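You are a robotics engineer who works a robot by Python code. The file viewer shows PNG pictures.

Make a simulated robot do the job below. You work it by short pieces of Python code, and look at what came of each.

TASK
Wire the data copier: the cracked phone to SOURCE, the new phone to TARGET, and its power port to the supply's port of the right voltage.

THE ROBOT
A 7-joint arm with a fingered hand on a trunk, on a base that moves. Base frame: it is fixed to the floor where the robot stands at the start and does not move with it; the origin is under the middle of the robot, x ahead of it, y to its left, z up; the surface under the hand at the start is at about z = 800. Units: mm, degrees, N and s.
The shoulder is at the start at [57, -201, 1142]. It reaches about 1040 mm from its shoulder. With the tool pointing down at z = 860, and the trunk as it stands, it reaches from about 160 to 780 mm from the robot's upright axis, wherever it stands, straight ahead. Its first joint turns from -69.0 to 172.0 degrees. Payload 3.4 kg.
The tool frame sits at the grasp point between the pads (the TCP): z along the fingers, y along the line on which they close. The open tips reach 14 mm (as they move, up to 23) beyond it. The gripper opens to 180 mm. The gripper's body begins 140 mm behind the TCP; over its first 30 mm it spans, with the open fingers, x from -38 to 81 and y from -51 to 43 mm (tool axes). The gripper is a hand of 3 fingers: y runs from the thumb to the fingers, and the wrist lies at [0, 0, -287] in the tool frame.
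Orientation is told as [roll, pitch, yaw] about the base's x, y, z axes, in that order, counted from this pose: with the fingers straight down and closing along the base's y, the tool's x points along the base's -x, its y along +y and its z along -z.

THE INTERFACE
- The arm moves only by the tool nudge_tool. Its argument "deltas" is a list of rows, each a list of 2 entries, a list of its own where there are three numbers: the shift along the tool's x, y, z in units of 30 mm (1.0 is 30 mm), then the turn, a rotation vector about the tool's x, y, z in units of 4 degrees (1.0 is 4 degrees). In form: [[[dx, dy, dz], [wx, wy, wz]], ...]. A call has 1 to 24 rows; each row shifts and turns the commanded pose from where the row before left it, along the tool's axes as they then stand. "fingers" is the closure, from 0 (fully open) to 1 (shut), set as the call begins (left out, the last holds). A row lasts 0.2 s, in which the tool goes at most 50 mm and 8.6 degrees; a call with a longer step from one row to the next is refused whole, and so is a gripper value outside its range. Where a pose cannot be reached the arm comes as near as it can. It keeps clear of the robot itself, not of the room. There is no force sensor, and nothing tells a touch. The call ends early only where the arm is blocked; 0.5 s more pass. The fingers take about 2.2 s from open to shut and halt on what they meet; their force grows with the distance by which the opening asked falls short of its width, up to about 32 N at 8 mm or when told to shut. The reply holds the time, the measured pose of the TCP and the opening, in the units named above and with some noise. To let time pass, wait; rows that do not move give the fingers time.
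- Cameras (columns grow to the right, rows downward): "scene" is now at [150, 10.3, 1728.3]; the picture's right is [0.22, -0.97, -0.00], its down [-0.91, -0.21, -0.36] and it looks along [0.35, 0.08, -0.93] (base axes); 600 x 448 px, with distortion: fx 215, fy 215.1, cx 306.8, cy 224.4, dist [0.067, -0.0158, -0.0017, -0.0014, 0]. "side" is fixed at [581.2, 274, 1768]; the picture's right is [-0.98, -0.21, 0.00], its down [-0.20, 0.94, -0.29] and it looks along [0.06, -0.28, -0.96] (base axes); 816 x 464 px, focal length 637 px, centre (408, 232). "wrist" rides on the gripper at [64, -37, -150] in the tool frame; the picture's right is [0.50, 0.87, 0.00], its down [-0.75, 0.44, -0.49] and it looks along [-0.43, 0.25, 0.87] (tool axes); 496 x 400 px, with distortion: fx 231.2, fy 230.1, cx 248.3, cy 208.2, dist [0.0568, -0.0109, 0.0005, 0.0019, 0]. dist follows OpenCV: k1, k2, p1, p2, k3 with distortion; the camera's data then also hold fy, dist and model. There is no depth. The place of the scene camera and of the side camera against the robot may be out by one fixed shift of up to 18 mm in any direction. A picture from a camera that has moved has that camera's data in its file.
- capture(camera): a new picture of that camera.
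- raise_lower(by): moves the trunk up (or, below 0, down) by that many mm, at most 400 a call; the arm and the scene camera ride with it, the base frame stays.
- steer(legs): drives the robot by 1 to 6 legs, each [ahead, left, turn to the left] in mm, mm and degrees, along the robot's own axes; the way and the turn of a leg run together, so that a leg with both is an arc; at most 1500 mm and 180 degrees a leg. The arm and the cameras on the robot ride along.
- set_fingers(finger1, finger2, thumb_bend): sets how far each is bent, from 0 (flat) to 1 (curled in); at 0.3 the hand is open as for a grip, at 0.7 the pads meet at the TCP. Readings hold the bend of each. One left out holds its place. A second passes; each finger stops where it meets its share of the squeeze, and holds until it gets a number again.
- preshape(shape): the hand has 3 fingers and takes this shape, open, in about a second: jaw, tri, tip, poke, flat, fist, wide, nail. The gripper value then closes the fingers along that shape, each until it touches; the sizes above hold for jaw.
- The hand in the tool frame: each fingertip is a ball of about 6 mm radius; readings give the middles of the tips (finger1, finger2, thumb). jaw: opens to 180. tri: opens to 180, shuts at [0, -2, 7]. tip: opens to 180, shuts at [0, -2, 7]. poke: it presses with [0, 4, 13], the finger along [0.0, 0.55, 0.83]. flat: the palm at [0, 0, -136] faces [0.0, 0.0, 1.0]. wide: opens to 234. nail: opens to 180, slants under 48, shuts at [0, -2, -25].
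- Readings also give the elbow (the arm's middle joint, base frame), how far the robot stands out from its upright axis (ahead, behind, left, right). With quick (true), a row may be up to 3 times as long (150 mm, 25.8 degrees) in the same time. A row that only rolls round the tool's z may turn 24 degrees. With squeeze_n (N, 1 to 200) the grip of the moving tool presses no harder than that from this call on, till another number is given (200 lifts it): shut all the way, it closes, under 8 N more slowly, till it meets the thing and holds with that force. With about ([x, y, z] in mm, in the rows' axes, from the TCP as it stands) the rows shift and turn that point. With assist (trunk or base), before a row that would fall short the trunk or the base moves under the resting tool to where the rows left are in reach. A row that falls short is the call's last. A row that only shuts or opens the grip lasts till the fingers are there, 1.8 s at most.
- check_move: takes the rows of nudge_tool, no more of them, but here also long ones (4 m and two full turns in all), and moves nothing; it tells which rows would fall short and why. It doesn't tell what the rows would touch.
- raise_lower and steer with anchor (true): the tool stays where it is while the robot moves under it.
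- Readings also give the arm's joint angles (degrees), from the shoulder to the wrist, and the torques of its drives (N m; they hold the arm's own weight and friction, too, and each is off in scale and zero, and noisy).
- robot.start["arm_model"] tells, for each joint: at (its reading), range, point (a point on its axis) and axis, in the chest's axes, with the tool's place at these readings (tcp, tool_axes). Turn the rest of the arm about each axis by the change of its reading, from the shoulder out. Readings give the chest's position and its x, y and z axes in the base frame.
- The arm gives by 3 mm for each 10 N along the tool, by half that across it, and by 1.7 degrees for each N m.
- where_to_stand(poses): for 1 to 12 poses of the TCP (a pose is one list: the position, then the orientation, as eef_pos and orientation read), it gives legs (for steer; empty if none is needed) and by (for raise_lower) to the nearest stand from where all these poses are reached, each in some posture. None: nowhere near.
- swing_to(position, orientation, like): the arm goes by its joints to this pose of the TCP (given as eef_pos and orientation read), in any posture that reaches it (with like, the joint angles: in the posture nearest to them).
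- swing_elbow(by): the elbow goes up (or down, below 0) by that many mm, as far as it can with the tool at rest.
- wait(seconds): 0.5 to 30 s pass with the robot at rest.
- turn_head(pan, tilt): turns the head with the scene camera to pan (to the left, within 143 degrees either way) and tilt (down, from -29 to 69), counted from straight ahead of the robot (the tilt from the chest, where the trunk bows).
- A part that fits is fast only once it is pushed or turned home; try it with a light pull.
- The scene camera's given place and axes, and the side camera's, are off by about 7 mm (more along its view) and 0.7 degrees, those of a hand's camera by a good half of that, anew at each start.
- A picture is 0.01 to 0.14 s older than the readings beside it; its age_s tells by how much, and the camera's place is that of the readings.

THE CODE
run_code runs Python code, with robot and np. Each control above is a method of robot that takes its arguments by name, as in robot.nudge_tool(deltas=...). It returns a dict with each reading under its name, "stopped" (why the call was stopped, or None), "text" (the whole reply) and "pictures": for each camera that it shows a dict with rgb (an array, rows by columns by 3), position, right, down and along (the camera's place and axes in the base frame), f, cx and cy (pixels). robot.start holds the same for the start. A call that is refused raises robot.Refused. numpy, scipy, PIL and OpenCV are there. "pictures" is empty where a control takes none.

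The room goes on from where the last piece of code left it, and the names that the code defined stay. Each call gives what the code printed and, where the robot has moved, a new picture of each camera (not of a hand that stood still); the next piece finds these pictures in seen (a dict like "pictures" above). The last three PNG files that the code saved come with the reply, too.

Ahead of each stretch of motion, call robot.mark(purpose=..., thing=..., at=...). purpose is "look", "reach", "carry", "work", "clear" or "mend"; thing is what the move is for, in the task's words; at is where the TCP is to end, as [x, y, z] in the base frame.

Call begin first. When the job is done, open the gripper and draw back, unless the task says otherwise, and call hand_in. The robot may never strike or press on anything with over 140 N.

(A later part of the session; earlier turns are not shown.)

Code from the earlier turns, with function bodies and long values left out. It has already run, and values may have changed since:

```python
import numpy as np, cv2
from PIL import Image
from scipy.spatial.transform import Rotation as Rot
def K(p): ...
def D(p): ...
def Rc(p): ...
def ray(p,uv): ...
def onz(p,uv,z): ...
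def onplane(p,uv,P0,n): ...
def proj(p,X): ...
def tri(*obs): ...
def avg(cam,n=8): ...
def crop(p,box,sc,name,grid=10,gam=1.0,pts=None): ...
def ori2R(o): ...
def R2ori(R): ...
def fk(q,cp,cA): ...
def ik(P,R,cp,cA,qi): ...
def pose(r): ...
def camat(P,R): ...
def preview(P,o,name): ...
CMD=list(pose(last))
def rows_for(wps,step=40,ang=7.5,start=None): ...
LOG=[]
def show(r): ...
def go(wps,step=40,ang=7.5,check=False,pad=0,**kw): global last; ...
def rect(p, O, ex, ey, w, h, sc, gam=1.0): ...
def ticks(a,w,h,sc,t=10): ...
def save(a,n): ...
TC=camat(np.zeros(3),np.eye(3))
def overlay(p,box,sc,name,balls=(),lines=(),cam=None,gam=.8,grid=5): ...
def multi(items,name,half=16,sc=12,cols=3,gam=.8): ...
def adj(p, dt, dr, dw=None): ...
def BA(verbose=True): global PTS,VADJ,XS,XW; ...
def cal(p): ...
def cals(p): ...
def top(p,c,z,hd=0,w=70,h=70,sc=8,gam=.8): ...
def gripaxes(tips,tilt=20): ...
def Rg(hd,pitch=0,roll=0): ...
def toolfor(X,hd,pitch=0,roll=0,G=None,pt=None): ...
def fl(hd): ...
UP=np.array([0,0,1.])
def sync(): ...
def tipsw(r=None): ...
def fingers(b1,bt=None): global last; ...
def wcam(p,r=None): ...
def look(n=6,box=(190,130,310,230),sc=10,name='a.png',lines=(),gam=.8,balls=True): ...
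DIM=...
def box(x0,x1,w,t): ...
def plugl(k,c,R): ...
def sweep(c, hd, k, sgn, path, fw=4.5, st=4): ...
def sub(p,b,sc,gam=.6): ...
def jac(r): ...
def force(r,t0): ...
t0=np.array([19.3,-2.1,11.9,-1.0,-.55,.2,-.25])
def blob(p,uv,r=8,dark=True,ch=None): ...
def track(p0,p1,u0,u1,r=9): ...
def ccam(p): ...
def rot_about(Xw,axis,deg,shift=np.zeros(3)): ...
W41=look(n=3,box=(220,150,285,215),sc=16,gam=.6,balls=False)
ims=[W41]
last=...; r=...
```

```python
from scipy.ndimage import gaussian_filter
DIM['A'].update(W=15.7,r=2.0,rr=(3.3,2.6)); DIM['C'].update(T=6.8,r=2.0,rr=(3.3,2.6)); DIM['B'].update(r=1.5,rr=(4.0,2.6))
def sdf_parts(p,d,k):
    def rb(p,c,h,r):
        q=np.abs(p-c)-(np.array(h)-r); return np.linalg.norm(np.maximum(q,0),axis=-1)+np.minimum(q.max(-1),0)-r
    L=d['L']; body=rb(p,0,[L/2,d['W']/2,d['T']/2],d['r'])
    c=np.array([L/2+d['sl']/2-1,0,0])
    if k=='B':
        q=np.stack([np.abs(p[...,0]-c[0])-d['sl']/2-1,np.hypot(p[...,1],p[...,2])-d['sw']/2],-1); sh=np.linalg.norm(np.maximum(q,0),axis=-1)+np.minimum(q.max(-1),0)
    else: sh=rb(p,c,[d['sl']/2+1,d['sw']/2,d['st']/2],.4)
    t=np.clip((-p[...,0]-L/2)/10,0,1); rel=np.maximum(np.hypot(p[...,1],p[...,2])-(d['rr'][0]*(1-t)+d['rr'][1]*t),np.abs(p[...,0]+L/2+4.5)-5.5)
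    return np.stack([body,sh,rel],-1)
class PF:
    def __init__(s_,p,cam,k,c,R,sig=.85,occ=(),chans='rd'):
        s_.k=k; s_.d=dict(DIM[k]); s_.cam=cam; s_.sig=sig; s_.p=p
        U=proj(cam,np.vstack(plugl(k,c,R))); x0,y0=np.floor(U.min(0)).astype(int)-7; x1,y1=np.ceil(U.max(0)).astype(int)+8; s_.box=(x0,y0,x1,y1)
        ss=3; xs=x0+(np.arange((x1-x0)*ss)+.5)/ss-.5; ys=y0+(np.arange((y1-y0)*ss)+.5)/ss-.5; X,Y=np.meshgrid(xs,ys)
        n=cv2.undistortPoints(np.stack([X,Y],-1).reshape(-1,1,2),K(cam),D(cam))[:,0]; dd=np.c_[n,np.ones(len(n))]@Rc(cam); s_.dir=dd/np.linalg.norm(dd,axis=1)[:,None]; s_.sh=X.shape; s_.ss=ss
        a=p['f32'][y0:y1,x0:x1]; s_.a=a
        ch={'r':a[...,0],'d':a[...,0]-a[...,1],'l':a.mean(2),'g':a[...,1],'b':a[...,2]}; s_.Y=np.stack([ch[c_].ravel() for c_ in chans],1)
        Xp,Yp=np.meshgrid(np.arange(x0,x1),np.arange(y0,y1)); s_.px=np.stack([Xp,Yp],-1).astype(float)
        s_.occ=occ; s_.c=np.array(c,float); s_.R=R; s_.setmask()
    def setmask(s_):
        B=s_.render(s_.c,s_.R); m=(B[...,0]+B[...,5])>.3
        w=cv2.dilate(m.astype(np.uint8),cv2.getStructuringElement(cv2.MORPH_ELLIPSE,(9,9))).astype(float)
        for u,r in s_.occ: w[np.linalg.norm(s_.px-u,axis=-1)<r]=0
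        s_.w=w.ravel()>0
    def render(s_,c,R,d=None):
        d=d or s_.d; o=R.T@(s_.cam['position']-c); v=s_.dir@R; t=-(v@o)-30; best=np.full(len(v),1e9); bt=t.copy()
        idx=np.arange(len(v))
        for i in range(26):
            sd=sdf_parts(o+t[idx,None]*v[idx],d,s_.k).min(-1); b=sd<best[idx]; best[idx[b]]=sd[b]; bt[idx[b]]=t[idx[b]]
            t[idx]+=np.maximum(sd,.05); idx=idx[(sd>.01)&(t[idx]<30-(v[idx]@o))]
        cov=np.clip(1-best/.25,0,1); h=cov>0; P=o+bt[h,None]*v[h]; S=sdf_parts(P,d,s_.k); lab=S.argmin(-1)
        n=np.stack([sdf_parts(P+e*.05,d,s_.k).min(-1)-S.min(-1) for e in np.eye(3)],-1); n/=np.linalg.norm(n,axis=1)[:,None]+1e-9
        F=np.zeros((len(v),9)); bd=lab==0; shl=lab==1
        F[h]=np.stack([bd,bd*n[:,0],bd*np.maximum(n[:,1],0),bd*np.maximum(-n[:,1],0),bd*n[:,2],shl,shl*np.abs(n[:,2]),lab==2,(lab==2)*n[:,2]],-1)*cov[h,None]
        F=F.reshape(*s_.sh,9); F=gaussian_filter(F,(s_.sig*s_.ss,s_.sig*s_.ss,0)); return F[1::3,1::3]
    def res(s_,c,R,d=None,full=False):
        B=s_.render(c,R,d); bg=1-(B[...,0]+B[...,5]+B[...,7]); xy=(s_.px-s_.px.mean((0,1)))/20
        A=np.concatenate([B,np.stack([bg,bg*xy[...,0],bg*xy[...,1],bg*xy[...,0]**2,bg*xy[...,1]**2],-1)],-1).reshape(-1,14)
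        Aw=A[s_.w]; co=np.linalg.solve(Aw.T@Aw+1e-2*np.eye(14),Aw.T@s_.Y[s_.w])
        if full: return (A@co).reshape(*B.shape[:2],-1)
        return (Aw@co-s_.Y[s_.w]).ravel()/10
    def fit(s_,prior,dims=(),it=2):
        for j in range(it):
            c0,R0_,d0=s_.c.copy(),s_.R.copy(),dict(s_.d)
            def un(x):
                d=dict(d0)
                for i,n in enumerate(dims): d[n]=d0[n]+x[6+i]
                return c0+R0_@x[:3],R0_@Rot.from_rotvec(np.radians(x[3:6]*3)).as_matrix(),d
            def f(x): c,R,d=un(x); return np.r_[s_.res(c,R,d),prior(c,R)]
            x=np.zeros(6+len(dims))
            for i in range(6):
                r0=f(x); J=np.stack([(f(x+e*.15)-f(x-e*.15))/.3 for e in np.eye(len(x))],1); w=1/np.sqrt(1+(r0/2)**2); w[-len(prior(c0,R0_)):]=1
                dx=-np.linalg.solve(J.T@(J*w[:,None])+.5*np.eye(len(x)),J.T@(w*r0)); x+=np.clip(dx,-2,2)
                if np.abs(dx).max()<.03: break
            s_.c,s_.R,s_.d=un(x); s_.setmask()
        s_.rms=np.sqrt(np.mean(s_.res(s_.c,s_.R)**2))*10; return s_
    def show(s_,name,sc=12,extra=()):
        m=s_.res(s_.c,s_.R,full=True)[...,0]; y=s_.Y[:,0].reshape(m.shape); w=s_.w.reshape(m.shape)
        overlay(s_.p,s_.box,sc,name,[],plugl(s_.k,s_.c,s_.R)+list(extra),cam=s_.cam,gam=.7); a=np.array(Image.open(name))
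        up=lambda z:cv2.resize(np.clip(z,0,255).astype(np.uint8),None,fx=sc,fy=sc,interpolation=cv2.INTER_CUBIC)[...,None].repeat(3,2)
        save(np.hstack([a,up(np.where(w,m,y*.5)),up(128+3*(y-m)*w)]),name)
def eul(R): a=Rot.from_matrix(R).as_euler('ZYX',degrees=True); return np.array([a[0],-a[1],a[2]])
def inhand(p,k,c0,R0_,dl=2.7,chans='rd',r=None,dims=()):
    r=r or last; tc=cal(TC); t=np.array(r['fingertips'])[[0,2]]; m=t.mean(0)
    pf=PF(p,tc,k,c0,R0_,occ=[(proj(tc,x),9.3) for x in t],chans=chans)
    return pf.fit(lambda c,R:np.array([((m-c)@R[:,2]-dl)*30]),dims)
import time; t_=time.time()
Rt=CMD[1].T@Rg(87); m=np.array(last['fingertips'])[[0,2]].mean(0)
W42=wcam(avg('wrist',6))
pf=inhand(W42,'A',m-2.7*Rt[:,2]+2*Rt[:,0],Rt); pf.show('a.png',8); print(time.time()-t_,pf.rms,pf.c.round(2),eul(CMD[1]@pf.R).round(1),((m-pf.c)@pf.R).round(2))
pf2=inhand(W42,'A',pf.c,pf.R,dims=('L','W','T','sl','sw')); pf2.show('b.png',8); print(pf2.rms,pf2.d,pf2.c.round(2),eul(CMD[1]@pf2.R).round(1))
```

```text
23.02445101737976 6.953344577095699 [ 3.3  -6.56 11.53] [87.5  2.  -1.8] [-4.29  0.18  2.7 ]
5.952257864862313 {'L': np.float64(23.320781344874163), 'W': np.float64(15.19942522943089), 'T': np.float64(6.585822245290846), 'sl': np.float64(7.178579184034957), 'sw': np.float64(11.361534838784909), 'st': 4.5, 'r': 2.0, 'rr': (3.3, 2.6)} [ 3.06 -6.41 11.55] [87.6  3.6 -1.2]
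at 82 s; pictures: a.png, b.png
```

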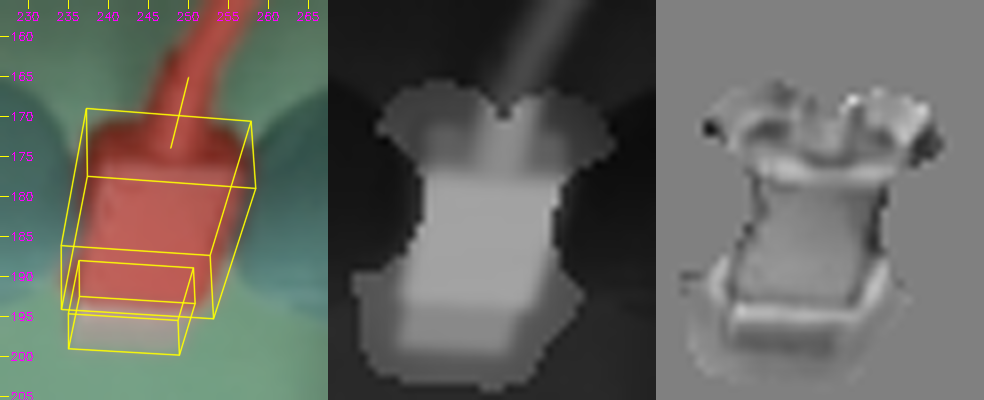

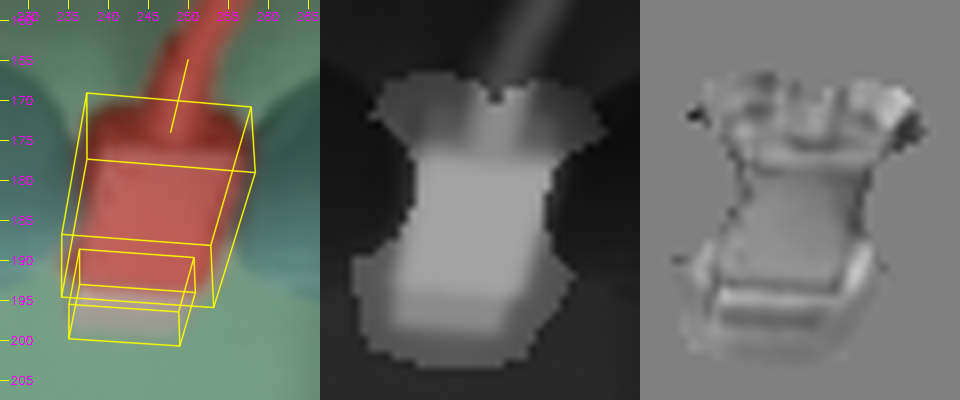

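```python
import inspect
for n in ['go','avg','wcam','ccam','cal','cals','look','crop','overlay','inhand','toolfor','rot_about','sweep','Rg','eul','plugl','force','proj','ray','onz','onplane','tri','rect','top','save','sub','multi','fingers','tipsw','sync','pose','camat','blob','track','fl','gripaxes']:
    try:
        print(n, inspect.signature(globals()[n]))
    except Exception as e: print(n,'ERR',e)
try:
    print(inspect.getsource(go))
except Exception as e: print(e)
print(CMD, DIM, PTS)
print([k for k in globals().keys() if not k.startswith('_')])
for cam in ['scene','side','wrist']:
    p=robot.capture(camera=cam)['pictures'][cam]
    from PIL import Image
    im=Image.fromarray(p['rgb']); im=im.resize((im.width*2,im.height*2),Image.LANCZOS); im.save(f'/tmp/n_{cam}.png')
```

```text
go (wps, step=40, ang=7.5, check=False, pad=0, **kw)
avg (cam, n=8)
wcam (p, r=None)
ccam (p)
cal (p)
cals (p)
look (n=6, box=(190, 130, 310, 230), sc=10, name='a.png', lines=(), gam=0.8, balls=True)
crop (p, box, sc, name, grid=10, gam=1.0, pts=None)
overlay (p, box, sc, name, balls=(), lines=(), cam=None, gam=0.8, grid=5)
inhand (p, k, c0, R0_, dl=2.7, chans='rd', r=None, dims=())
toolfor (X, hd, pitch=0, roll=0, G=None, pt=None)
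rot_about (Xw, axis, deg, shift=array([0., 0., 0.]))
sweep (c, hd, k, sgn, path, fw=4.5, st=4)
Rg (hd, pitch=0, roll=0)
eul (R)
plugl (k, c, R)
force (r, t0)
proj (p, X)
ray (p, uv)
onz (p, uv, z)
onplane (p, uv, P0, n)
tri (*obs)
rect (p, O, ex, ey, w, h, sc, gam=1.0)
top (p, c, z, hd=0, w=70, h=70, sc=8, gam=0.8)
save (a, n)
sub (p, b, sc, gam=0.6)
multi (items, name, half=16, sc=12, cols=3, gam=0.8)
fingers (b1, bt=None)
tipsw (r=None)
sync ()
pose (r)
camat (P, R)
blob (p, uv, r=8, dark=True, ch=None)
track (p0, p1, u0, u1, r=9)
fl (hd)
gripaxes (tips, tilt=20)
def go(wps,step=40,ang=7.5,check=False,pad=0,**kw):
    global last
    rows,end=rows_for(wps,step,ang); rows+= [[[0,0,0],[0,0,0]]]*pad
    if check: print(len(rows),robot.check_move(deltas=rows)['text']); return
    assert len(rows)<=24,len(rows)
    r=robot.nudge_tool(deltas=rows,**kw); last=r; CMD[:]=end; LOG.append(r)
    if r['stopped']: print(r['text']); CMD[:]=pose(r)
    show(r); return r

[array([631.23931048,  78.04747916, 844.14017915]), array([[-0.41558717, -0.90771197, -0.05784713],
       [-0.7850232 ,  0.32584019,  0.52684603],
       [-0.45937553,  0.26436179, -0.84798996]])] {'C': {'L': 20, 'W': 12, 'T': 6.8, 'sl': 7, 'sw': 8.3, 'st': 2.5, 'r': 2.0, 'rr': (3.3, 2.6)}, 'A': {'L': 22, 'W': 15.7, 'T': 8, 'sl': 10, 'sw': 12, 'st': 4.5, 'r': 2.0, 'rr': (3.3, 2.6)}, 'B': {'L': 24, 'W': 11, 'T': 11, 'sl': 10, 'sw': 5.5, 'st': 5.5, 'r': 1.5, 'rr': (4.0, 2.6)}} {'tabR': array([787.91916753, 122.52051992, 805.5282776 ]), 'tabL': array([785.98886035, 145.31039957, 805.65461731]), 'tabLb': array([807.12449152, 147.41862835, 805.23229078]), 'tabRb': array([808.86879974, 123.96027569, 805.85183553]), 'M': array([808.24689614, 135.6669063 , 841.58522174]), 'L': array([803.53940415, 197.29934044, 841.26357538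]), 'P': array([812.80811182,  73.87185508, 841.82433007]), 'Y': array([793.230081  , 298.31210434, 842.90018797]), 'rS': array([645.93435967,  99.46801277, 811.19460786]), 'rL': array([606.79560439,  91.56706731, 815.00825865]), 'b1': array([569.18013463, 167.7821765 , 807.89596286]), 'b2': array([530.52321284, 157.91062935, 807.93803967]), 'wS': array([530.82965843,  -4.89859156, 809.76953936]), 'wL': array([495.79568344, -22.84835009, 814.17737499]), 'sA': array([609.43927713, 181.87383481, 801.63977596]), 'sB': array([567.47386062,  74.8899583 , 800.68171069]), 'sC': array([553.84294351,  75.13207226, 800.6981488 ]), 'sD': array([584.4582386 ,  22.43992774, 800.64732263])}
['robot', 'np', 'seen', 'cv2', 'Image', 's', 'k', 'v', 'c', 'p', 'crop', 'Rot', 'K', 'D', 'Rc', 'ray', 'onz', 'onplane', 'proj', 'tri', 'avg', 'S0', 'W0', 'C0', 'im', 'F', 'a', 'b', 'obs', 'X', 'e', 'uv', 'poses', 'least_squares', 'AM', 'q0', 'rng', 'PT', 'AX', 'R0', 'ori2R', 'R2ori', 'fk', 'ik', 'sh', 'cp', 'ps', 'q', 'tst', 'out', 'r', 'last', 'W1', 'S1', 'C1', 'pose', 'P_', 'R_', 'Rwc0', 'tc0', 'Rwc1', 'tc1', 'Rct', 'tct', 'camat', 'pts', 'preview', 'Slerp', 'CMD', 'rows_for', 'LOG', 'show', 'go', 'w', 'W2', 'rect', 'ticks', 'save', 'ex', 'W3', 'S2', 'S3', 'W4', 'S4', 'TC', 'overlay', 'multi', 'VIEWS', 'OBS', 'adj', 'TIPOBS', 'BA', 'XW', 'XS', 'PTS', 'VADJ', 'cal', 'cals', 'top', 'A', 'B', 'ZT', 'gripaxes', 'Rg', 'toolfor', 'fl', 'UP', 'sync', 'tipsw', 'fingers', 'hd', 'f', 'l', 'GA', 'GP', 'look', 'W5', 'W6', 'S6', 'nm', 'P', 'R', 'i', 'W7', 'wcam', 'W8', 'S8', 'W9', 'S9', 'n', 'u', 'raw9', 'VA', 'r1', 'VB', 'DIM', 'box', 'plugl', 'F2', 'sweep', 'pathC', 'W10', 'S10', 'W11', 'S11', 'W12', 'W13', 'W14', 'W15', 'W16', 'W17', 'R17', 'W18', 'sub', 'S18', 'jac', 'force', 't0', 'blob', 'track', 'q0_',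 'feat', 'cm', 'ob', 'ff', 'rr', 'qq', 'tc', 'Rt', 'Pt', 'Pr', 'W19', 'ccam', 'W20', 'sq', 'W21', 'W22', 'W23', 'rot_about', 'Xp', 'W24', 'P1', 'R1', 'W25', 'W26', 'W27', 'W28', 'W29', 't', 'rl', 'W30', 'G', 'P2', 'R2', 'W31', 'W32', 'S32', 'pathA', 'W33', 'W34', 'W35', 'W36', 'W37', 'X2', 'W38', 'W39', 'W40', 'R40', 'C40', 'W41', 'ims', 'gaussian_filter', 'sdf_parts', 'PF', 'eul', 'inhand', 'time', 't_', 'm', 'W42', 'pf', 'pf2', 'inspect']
at 82 s; pictures: n_scene.png, n_side.png, n_wrist.png
```

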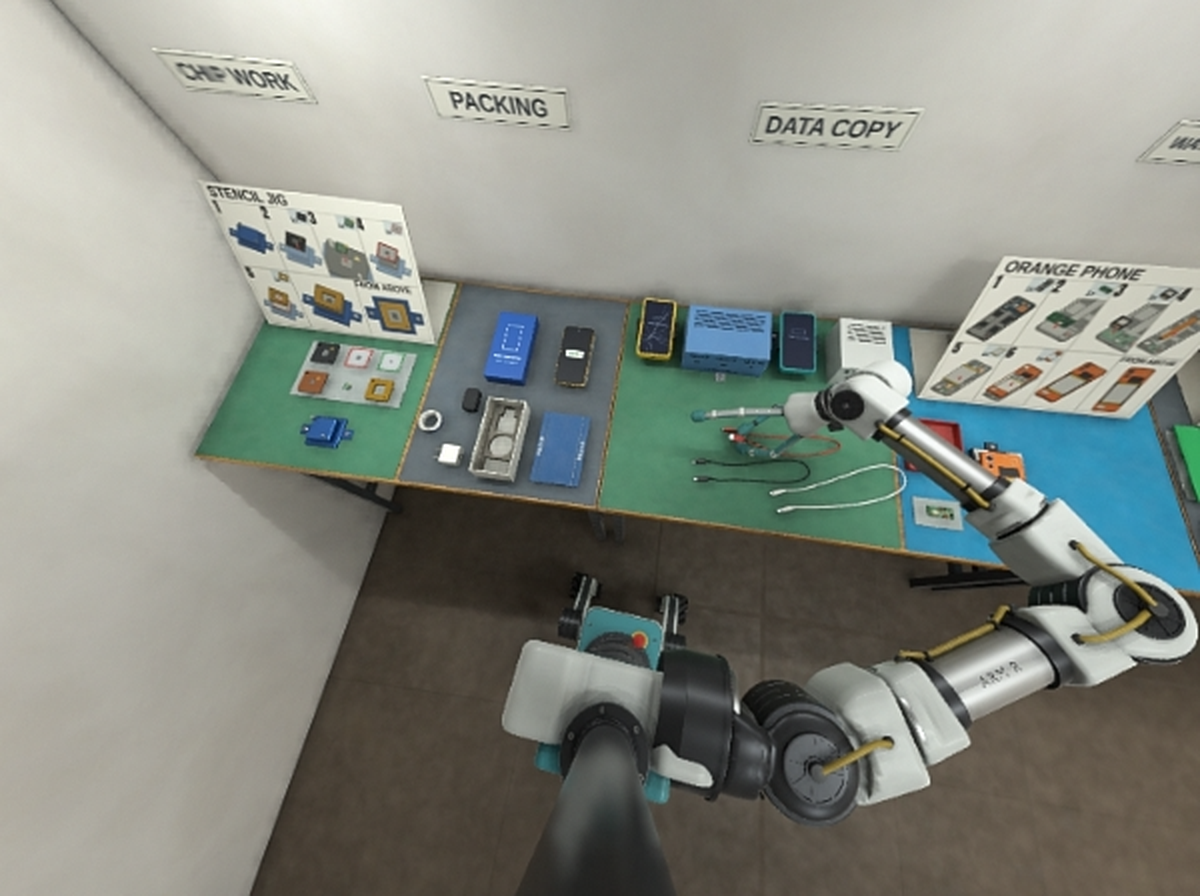

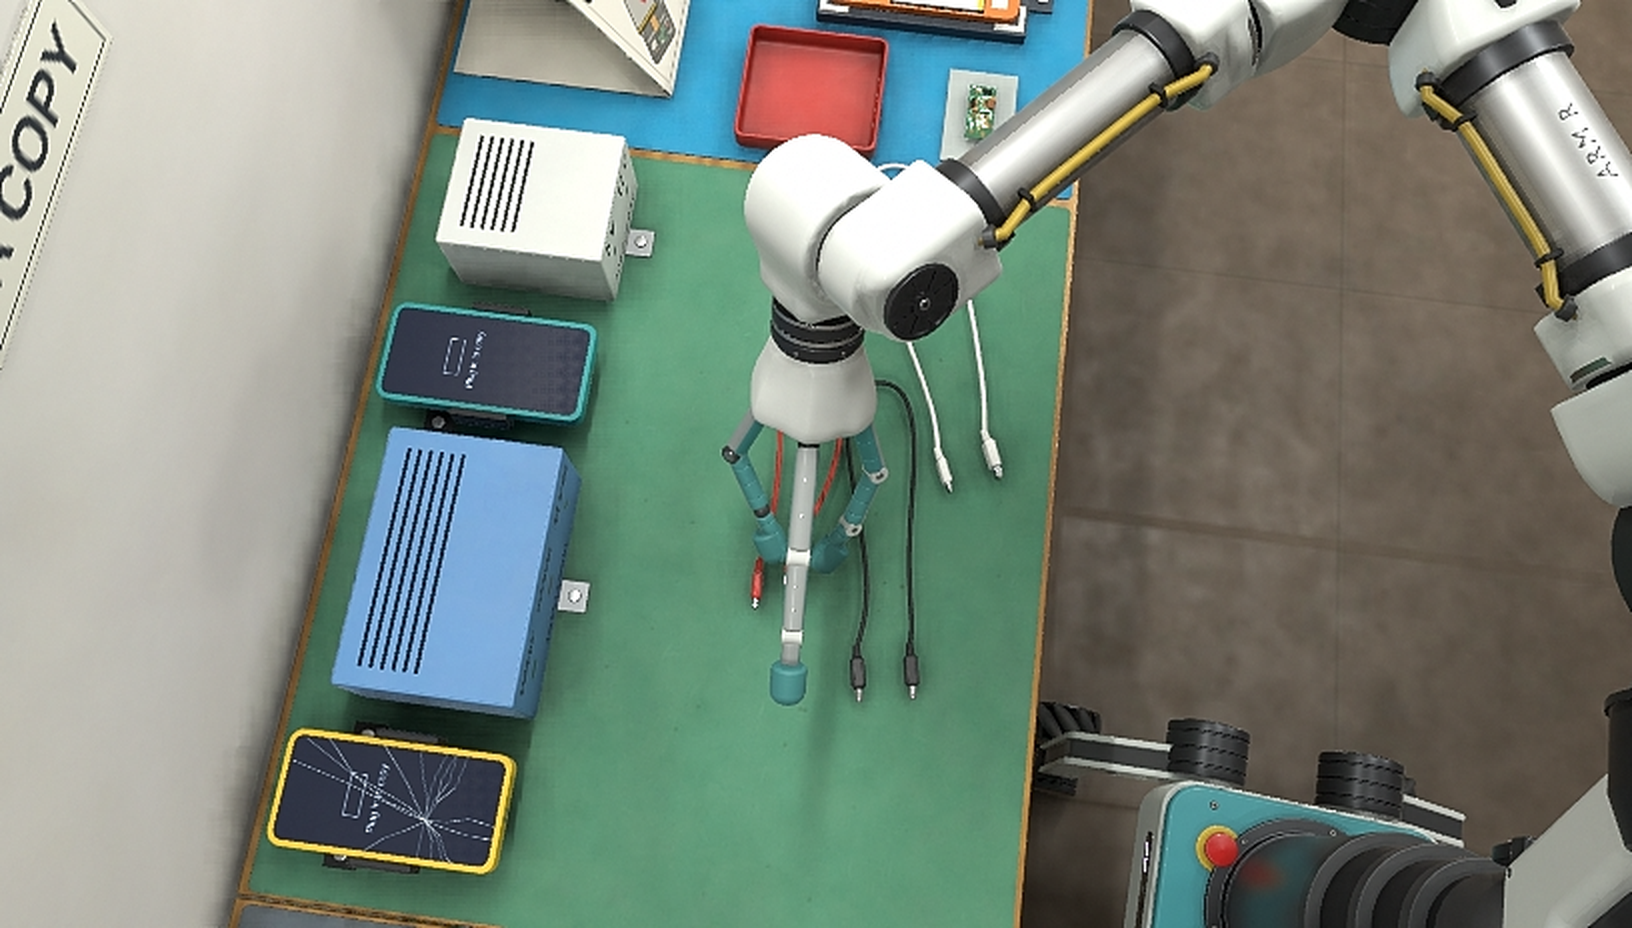

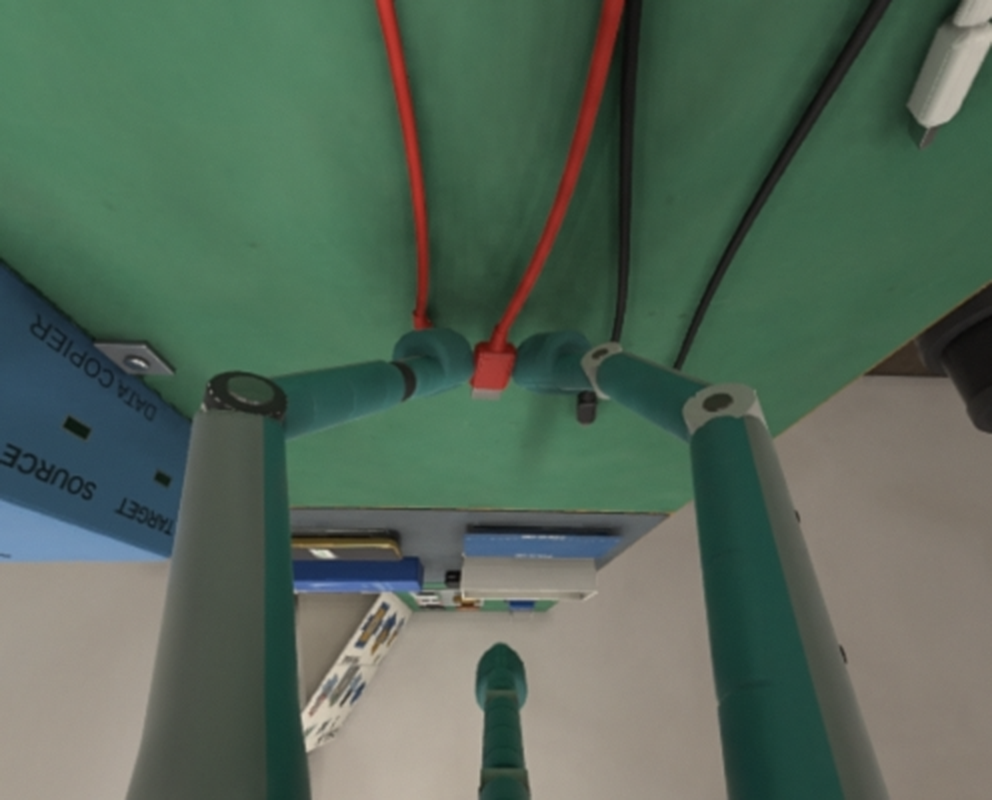

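```python
HP=[pf.c.copy(),pf.R.copy(),'A']
def tipoff(k): return DIM[k]['L']/2+DIM[k]['sl']
def tool4tip(X,hd,pitch=0,roll=0,H=None):
    c,Rp,k=H or HP; Rw=Rg(hd,pitch,roll); R=Rw@Rp.T; tip=c+Rp[:,0]*tipoff(k)
    return np.array(X,float)-R@tip,R
def plugw(H=None,PR=None):
    c,Rp,k=H or HP; P,R=PR or CMD; return P+R@(c+Rp[:,0]*tipoff(k)),eul(R@Rp)
print(plugw())
hdC=4.35; fC,lC=fl(hdC)
M=PTS['M']
wps=[tool4tip([670,115,850],65,1,0),tool4tip([725,128,853],30,0,0),tool4tip(M-fC*42+UP*3,hdC),tool4tip(M-fC*22,hdC)+(10,)]
go(wps,step=22,ang=6.5,check=True)
robot.mark(purpose='carry',thing='red cable, copier plug to SOURCE',at=list(map(float,wps[-1][0])))
go(wps,step=22,ang=6.5,pad=1)
W43=avg('wrist',10); q=ccam(W43)
def portl(X,hd,w,h):
    f,l=fl(hd); return [np.array([X+a*l*w/2+b*UP*h/2 for a,b in[(1,1),(-1,1),(-1,-1),(1,-1),(1,1)]])]
overlay(W43,(200,150,300,250),10,'a.png',[],portl(M,hdC,12.7,5.2)+plugl('A',CMD[0]+CMD[1]@HP[0],CMD[1]@HP[1]),cam=q)
crop(W43,(200,150,300,250),10,'b.png',gam=.8)
```

```text
(array([636.06666675, 100.35936364, 831.84788571]), array([87.51103833,  2.00684907, -1.79448731]))
17 every row is in reach
fingertips at the last pose, as now bent (base frame): [[760.0, 146.0, 845.0], [871.0, 159.0, 935.0], [763.0, 120.0, 844.0]]
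t 85.8 pos [764.4, 135.4, 856.0] ori [18.4, -24.7, -21.0] w 11.4 stop None
 tips [[10.8, 5.4, 8.1], [-117.0, 68.8, -13.6], [0.7, -19.2, 6.1]] q [104.1, 45.7, -109.1, 118.3, 58.8, -59.9, 10.1] tq [18.76, -2.12, 11.89, -0.8, -1.02, 0.27, -0.23] cmd [764.1 135.8 854.8] [ 18.2 -24.8 -21.4]
at 86 s; pictures: scene, wrist, side, a.png, b.png
```

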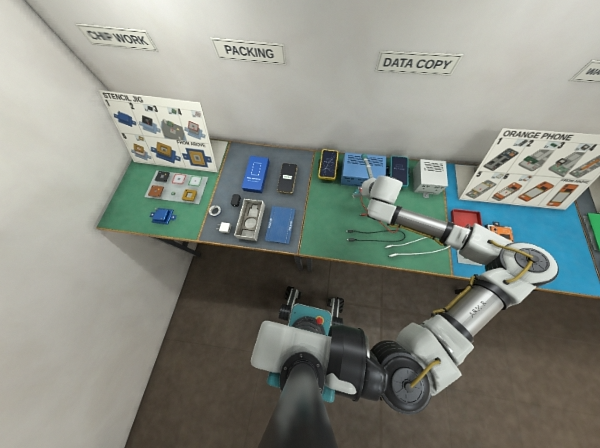

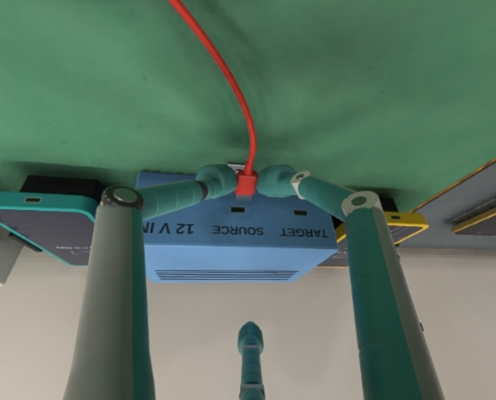

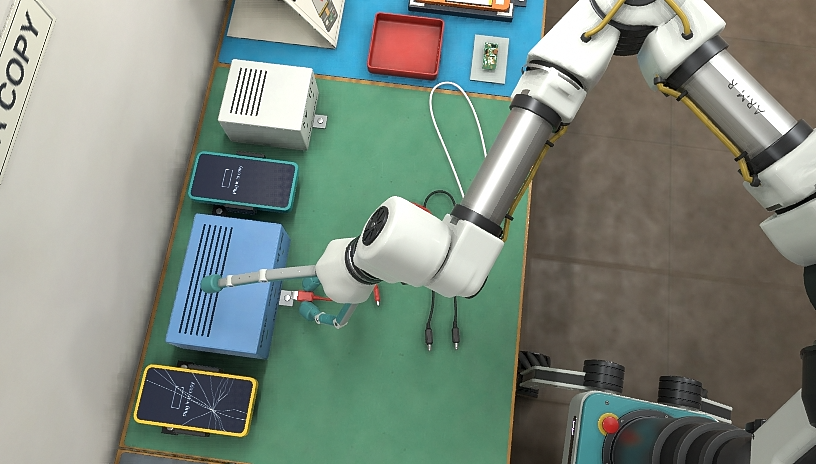

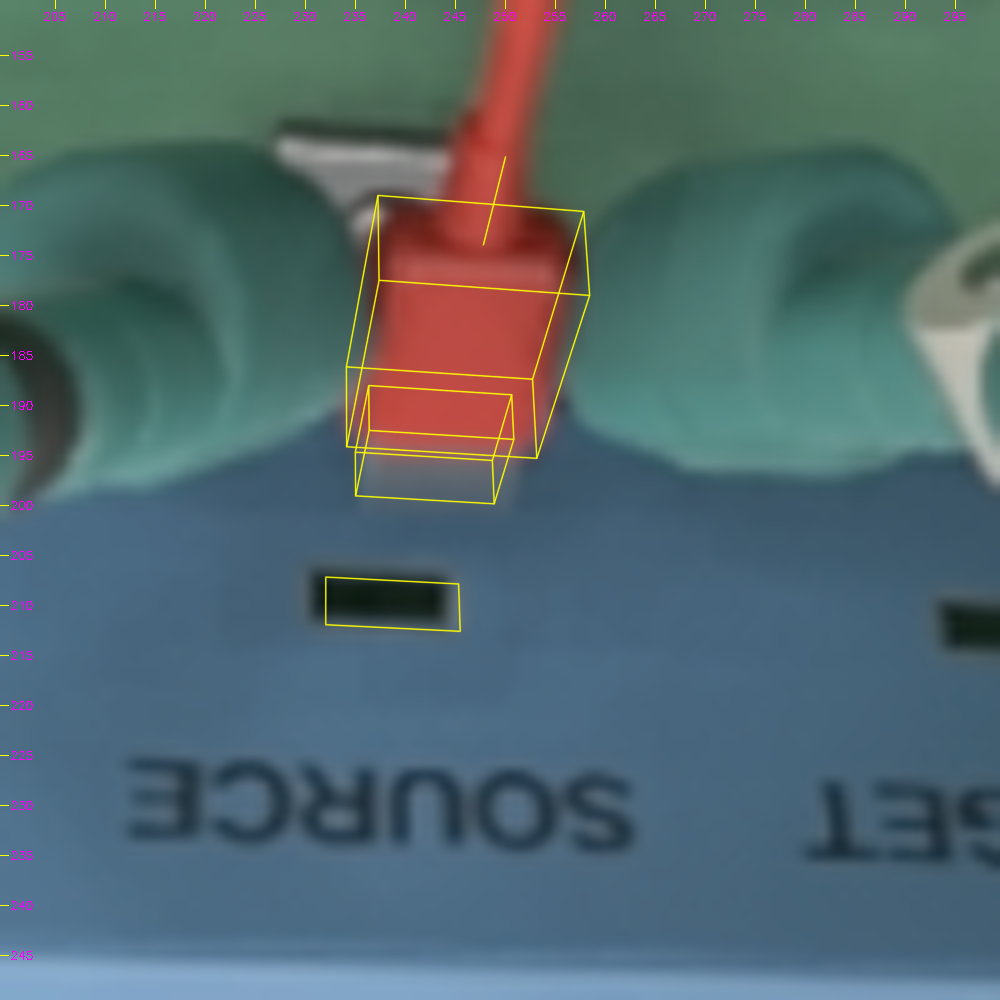

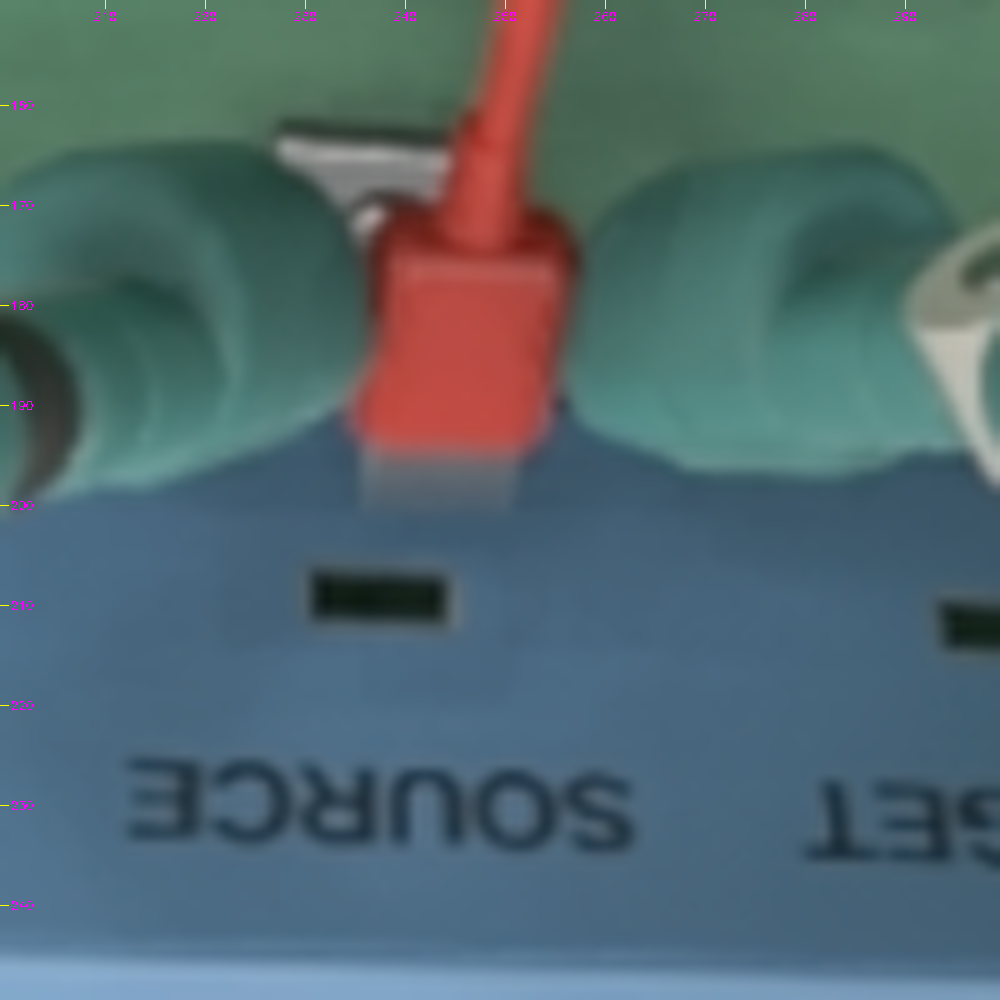

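```python
pf=inhand(W43,'A',HP[0],HP[1]); pf.show('a.png'); print(pf.c,pf.rms,plugw([pf.c,pf.R,'A']))
S43=avg('side',12); s=cals(S43)
overlay(S43,(270,270,350,330),14,'b.png',[],portl(M,hdC,12.7,5.2)+plugl('A',CMD[0]+CMD[1]@pf.c,CMD[1]@pf.R),cam=s)
crop(S43,(270,270,350,330),14,'c.png',gam=.8)
```

```text
[ 3.36208795 -6.83080034 10.89943794] 8.978372049437288 (array([785.67052472, 134.50413263, 844.46698406]), array([ 6.66825542,  6.67268918, -0.82388938]))
at 86 s; pictures: a.png, b.png, c.png
```

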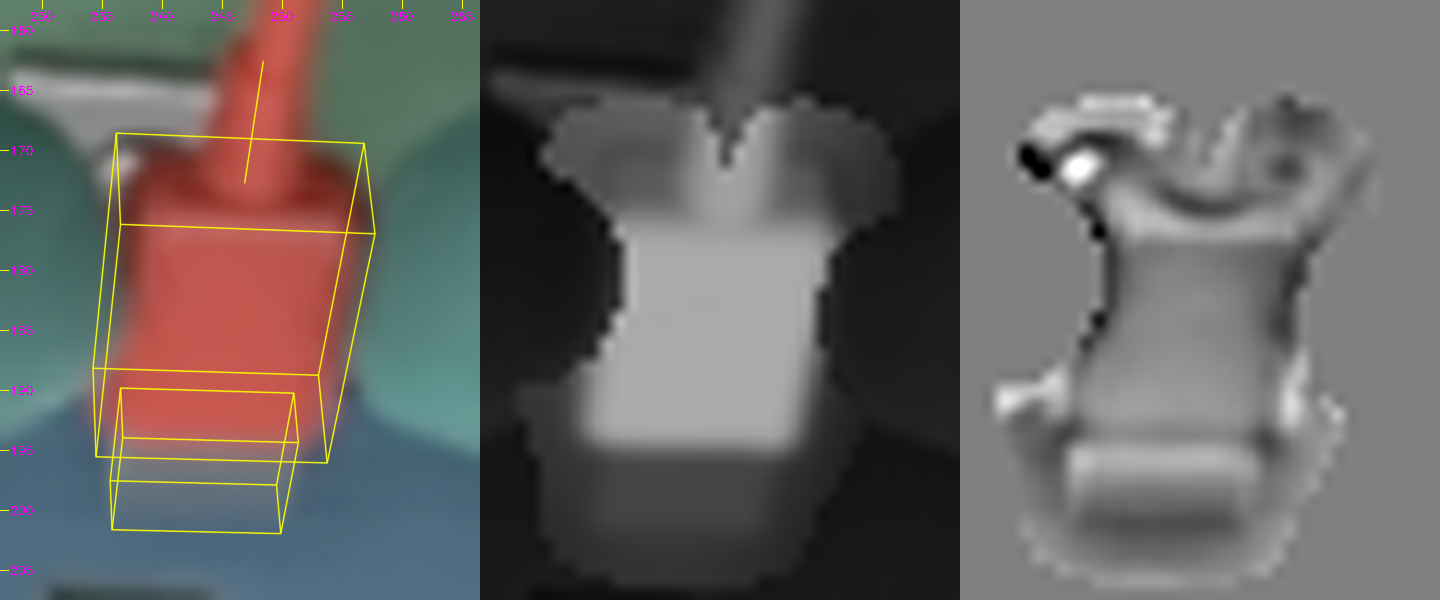

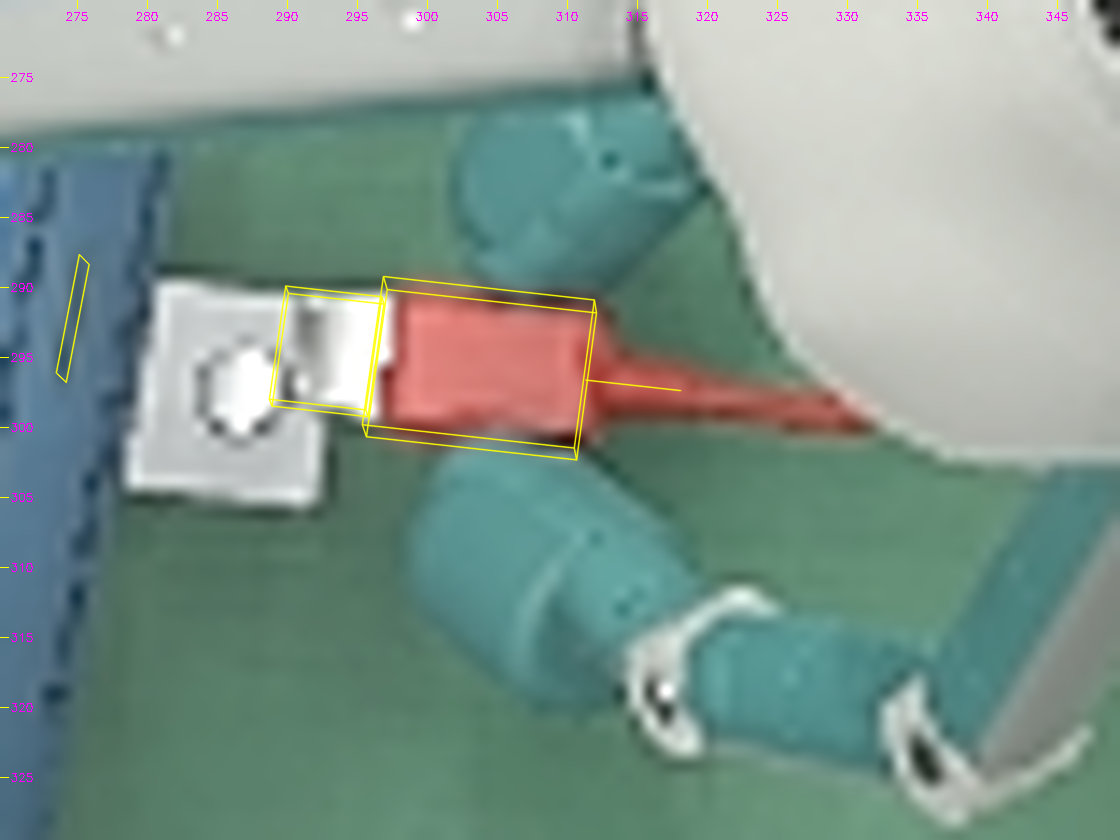

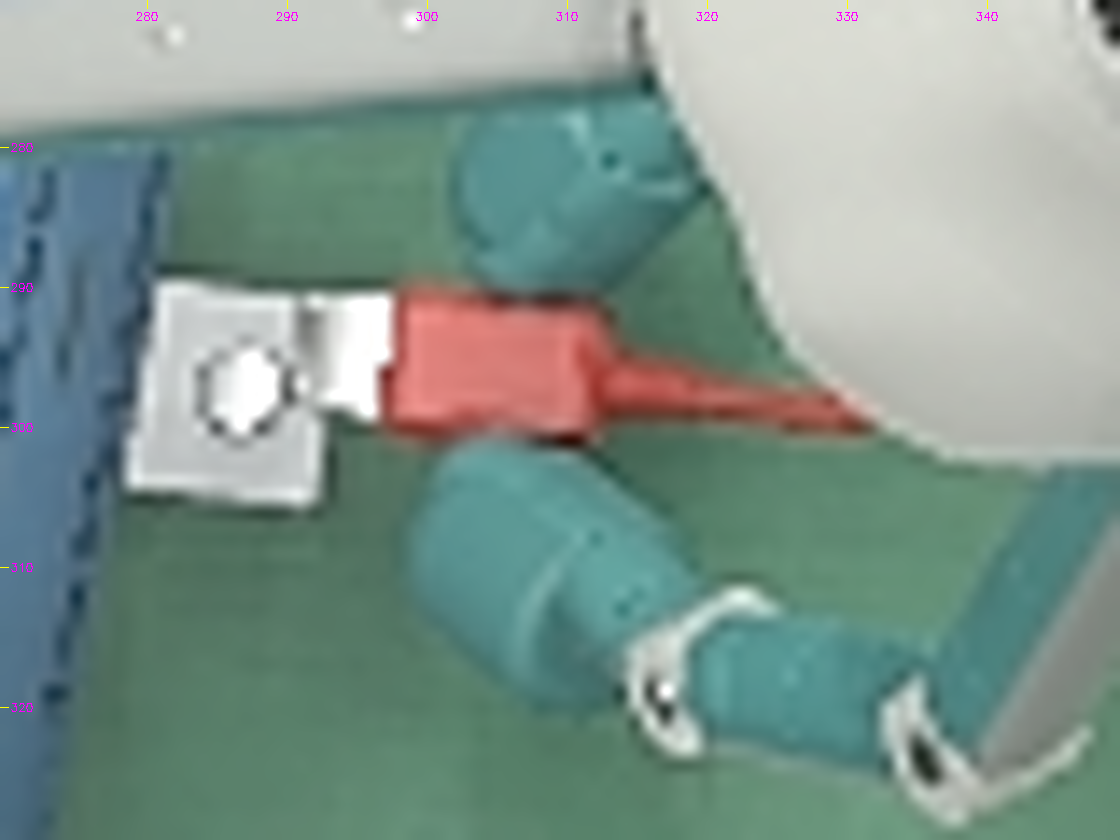

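```python
def prof(p,box,axis,ch='l'):
    a=p['f32'][box[1]:box[3],box[0]:box[2]]; z={'l':a.mean(2),'r':a[...,0],'d':a[...,0]-a[...,1],'rb':a[...,0]-a[...,2],'g':a[...,1],'b':a[...,2]}[ch]
    v=z.mean(1 if axis=='v' else 0); s0=box[1] if axis=='v' else box[0]
    print(axis,ch,' '.join(f'{s0+i}:{x:.0f}' for i,x in enumerate(v)))
prof(W43,(238,166,246,216),'v','r'); prof(W43,(238,166,246,216),'v','l')
prof(W43,(230,197,257,200),'u','r'); prof(W43,(226,208,249,211),'u','l')
prof(W42,(238,166,246,206),'v','r'); prof(W42,(238,166,246,206),'v','l')
print(blob(W43,(237.2,209.3),r=9),blob(W43,(300,212),r=9))
q=ccam(W43); print(proj(q,[M,PTS['L'],PTS['tabR'],PTS['Y']]))
print(q['position'],q['along'])
```

```text
v r 166:124 167:112 168:109 169:94 170:85 171:94 172:100 173:102 174:107 175:124 176:146 177:154 178:154 179:156 180:158 181:159 182:161 183:162 184:164 185:167 186:171 187:174 188:176 189:178 190:179 191:181 192:180 193:173 194:155 195:122 196:92 197:77 198:69 199:63 200:58 201:50 202:46 203:45 204:46 205:52 206:57 207:43 208:24 209:21 210:22 211:29 212:52 213:61 214:57 215:55
v l 166:114 167:99 168:93 169:71 170:53 171:53 172:52 173:51 174:53 175:66 176:84 177:88 178:84 179:83 180:85 181:86 182:87 183:88 184:88 185:90 186:91 187:92 188:93 189:94 190:94 191:95 192:96 193:97 194:98 195:94 196:87 197:84 198:79 199:76 200:74 201:70 202:69 203:69 204:71 205:74 206:75 207:55 208:32 209:27 210:28 211:37 212:65 213:80 214:83 215:83
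u r 230:44 231:44 232:44 233:44 234:43 235:47 236:64 237:70 238:70 239:70 240:70 241:70 242:69 243:69 244:70 245:70 246:70 247:70 248:70 249:69 250:68 251:57 252:45 253:42 254:42 255:42 256:42
u l 226:75 227:74 228:74 229:74 230:70 231:32 232:13 233:15 234:15 235:14 236:13 237:14 238:15 239:16 240:17 241:17 242:17 243:19 244:45 245:83 246:84 247:82 248:81
v r 166:54 167:57 168:60 169:68 170:73 171:72 172:77 173:85 174:92 175:100 176:117 177:134 178:141 179:144 180:150 181:152 182:153 183:156 184:160 185:162 186:165 187:167 188:168 189:168 190:168 191:169 192:165 193:156 194:156 195:154 196:140 197:131 198:124 199:110 200:95 201:87 202:85 203:85 204:84 205:85
v l 166:64 167:65 168:66 169:68 170:63 171:48 172:41 173:43 174:45 175:50 176:63 177:78 178:81 179:82 180:86 181:88 182:89 183:91 184:93 185:94 186:95 187:96 188:97 189:96 190:96 191:97 192:96 193:97 194:116 195:132 196:129 197:124 198:121 199:116 200:109 201:107 202:106 203:106 204:106 205:106
[237.22081248 209.22177031] [299.9810442 212.421091 ]
[[238.7447638  209.86791407]
 [301.22693481 212.73985309]
 [228.77147459 164.74776142]
 [398.53735947 217.82811529]]
[623.17440964  96.49349062 950.68794131] [ 0.83493869  0.21905182 -0.50486997]
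at 86 s; pictures: none, as the robot has not moved
```

```python
q=ccam(W43); Mq=onplane(q,(237.3,209.2),M,fC); print(Mq)
tp,e=plugw([pf.c,pf.R,'A'])
tq=onplane(q,(243.0,200.6),tp-fC*.5,fC)-UP*2.25; print(tq)
Rw=Rg(6.5,4.5,-1.0)
def sethp(tip,Rw,k):
    HP[:]=[CMD[1].T@(tip-Rw[:,0]*tipoff(k)-CMD[0]),CMD[1].T@Rw,k]
sethp(tq,Rw,'A')
w=tool4tip(Mq-fC*5,hdC,1,0)
robot.mark(purpose='carry',thing='red cable, copier plug to SOURCE',at=list(map(float,w[0])))
go([w],step=6,pad=1)
W44=avg('wrist',10); q=ccam(W44)
def pv(p,X,w,h,box=(215,160,275,220),hd=None):
    q=ccam(p); overlay(p,box,12,'a.png',[],portl(X,hdC if hd is None else hd,w,h)+plugl(HP[2],CMD[0]+CMD[1]@HP[0],CMD[1]@HP[1]),cam=q)
    crop(p,box,12,'b.png',gam=.7,grid=5); save(np.hstack([np.array(Image.open('a.png')),np.array(Image.open('b.png'))]),'a.png')
    import os; os.remove('b.png')
pv(W44,Mq,12.7,5.2)
S44=avg('side',12); crop(S44,(260,270,340,330),14,'c.png',gam=.8)
```

```text
[808.35044576 134.30562988 840.93282855]
[785.16159111 134.60258541 843.41315946]
t 87.1 pos [781.9, 137.4, 854.4] ori [17.5, -21.2, -22.9] w 11.4 stop None
 tips [[10.8, 5.4, 8.1], [-117.0, 68.8, -13.6], [0.7, -19.2, 6.1]] q [105.5, 42.4, -108.9, 112.2, 66.4, -59.8, 7.6] tq [20.87, -2.17, 12.4, -1.18, -0.87, 0.17, -0.28] cmd [783.1 135.7 853.6] [ 17.3 -21.2 -23.2]
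at 87 s; pictures: scene, wrist, side, a.png, c.png
```

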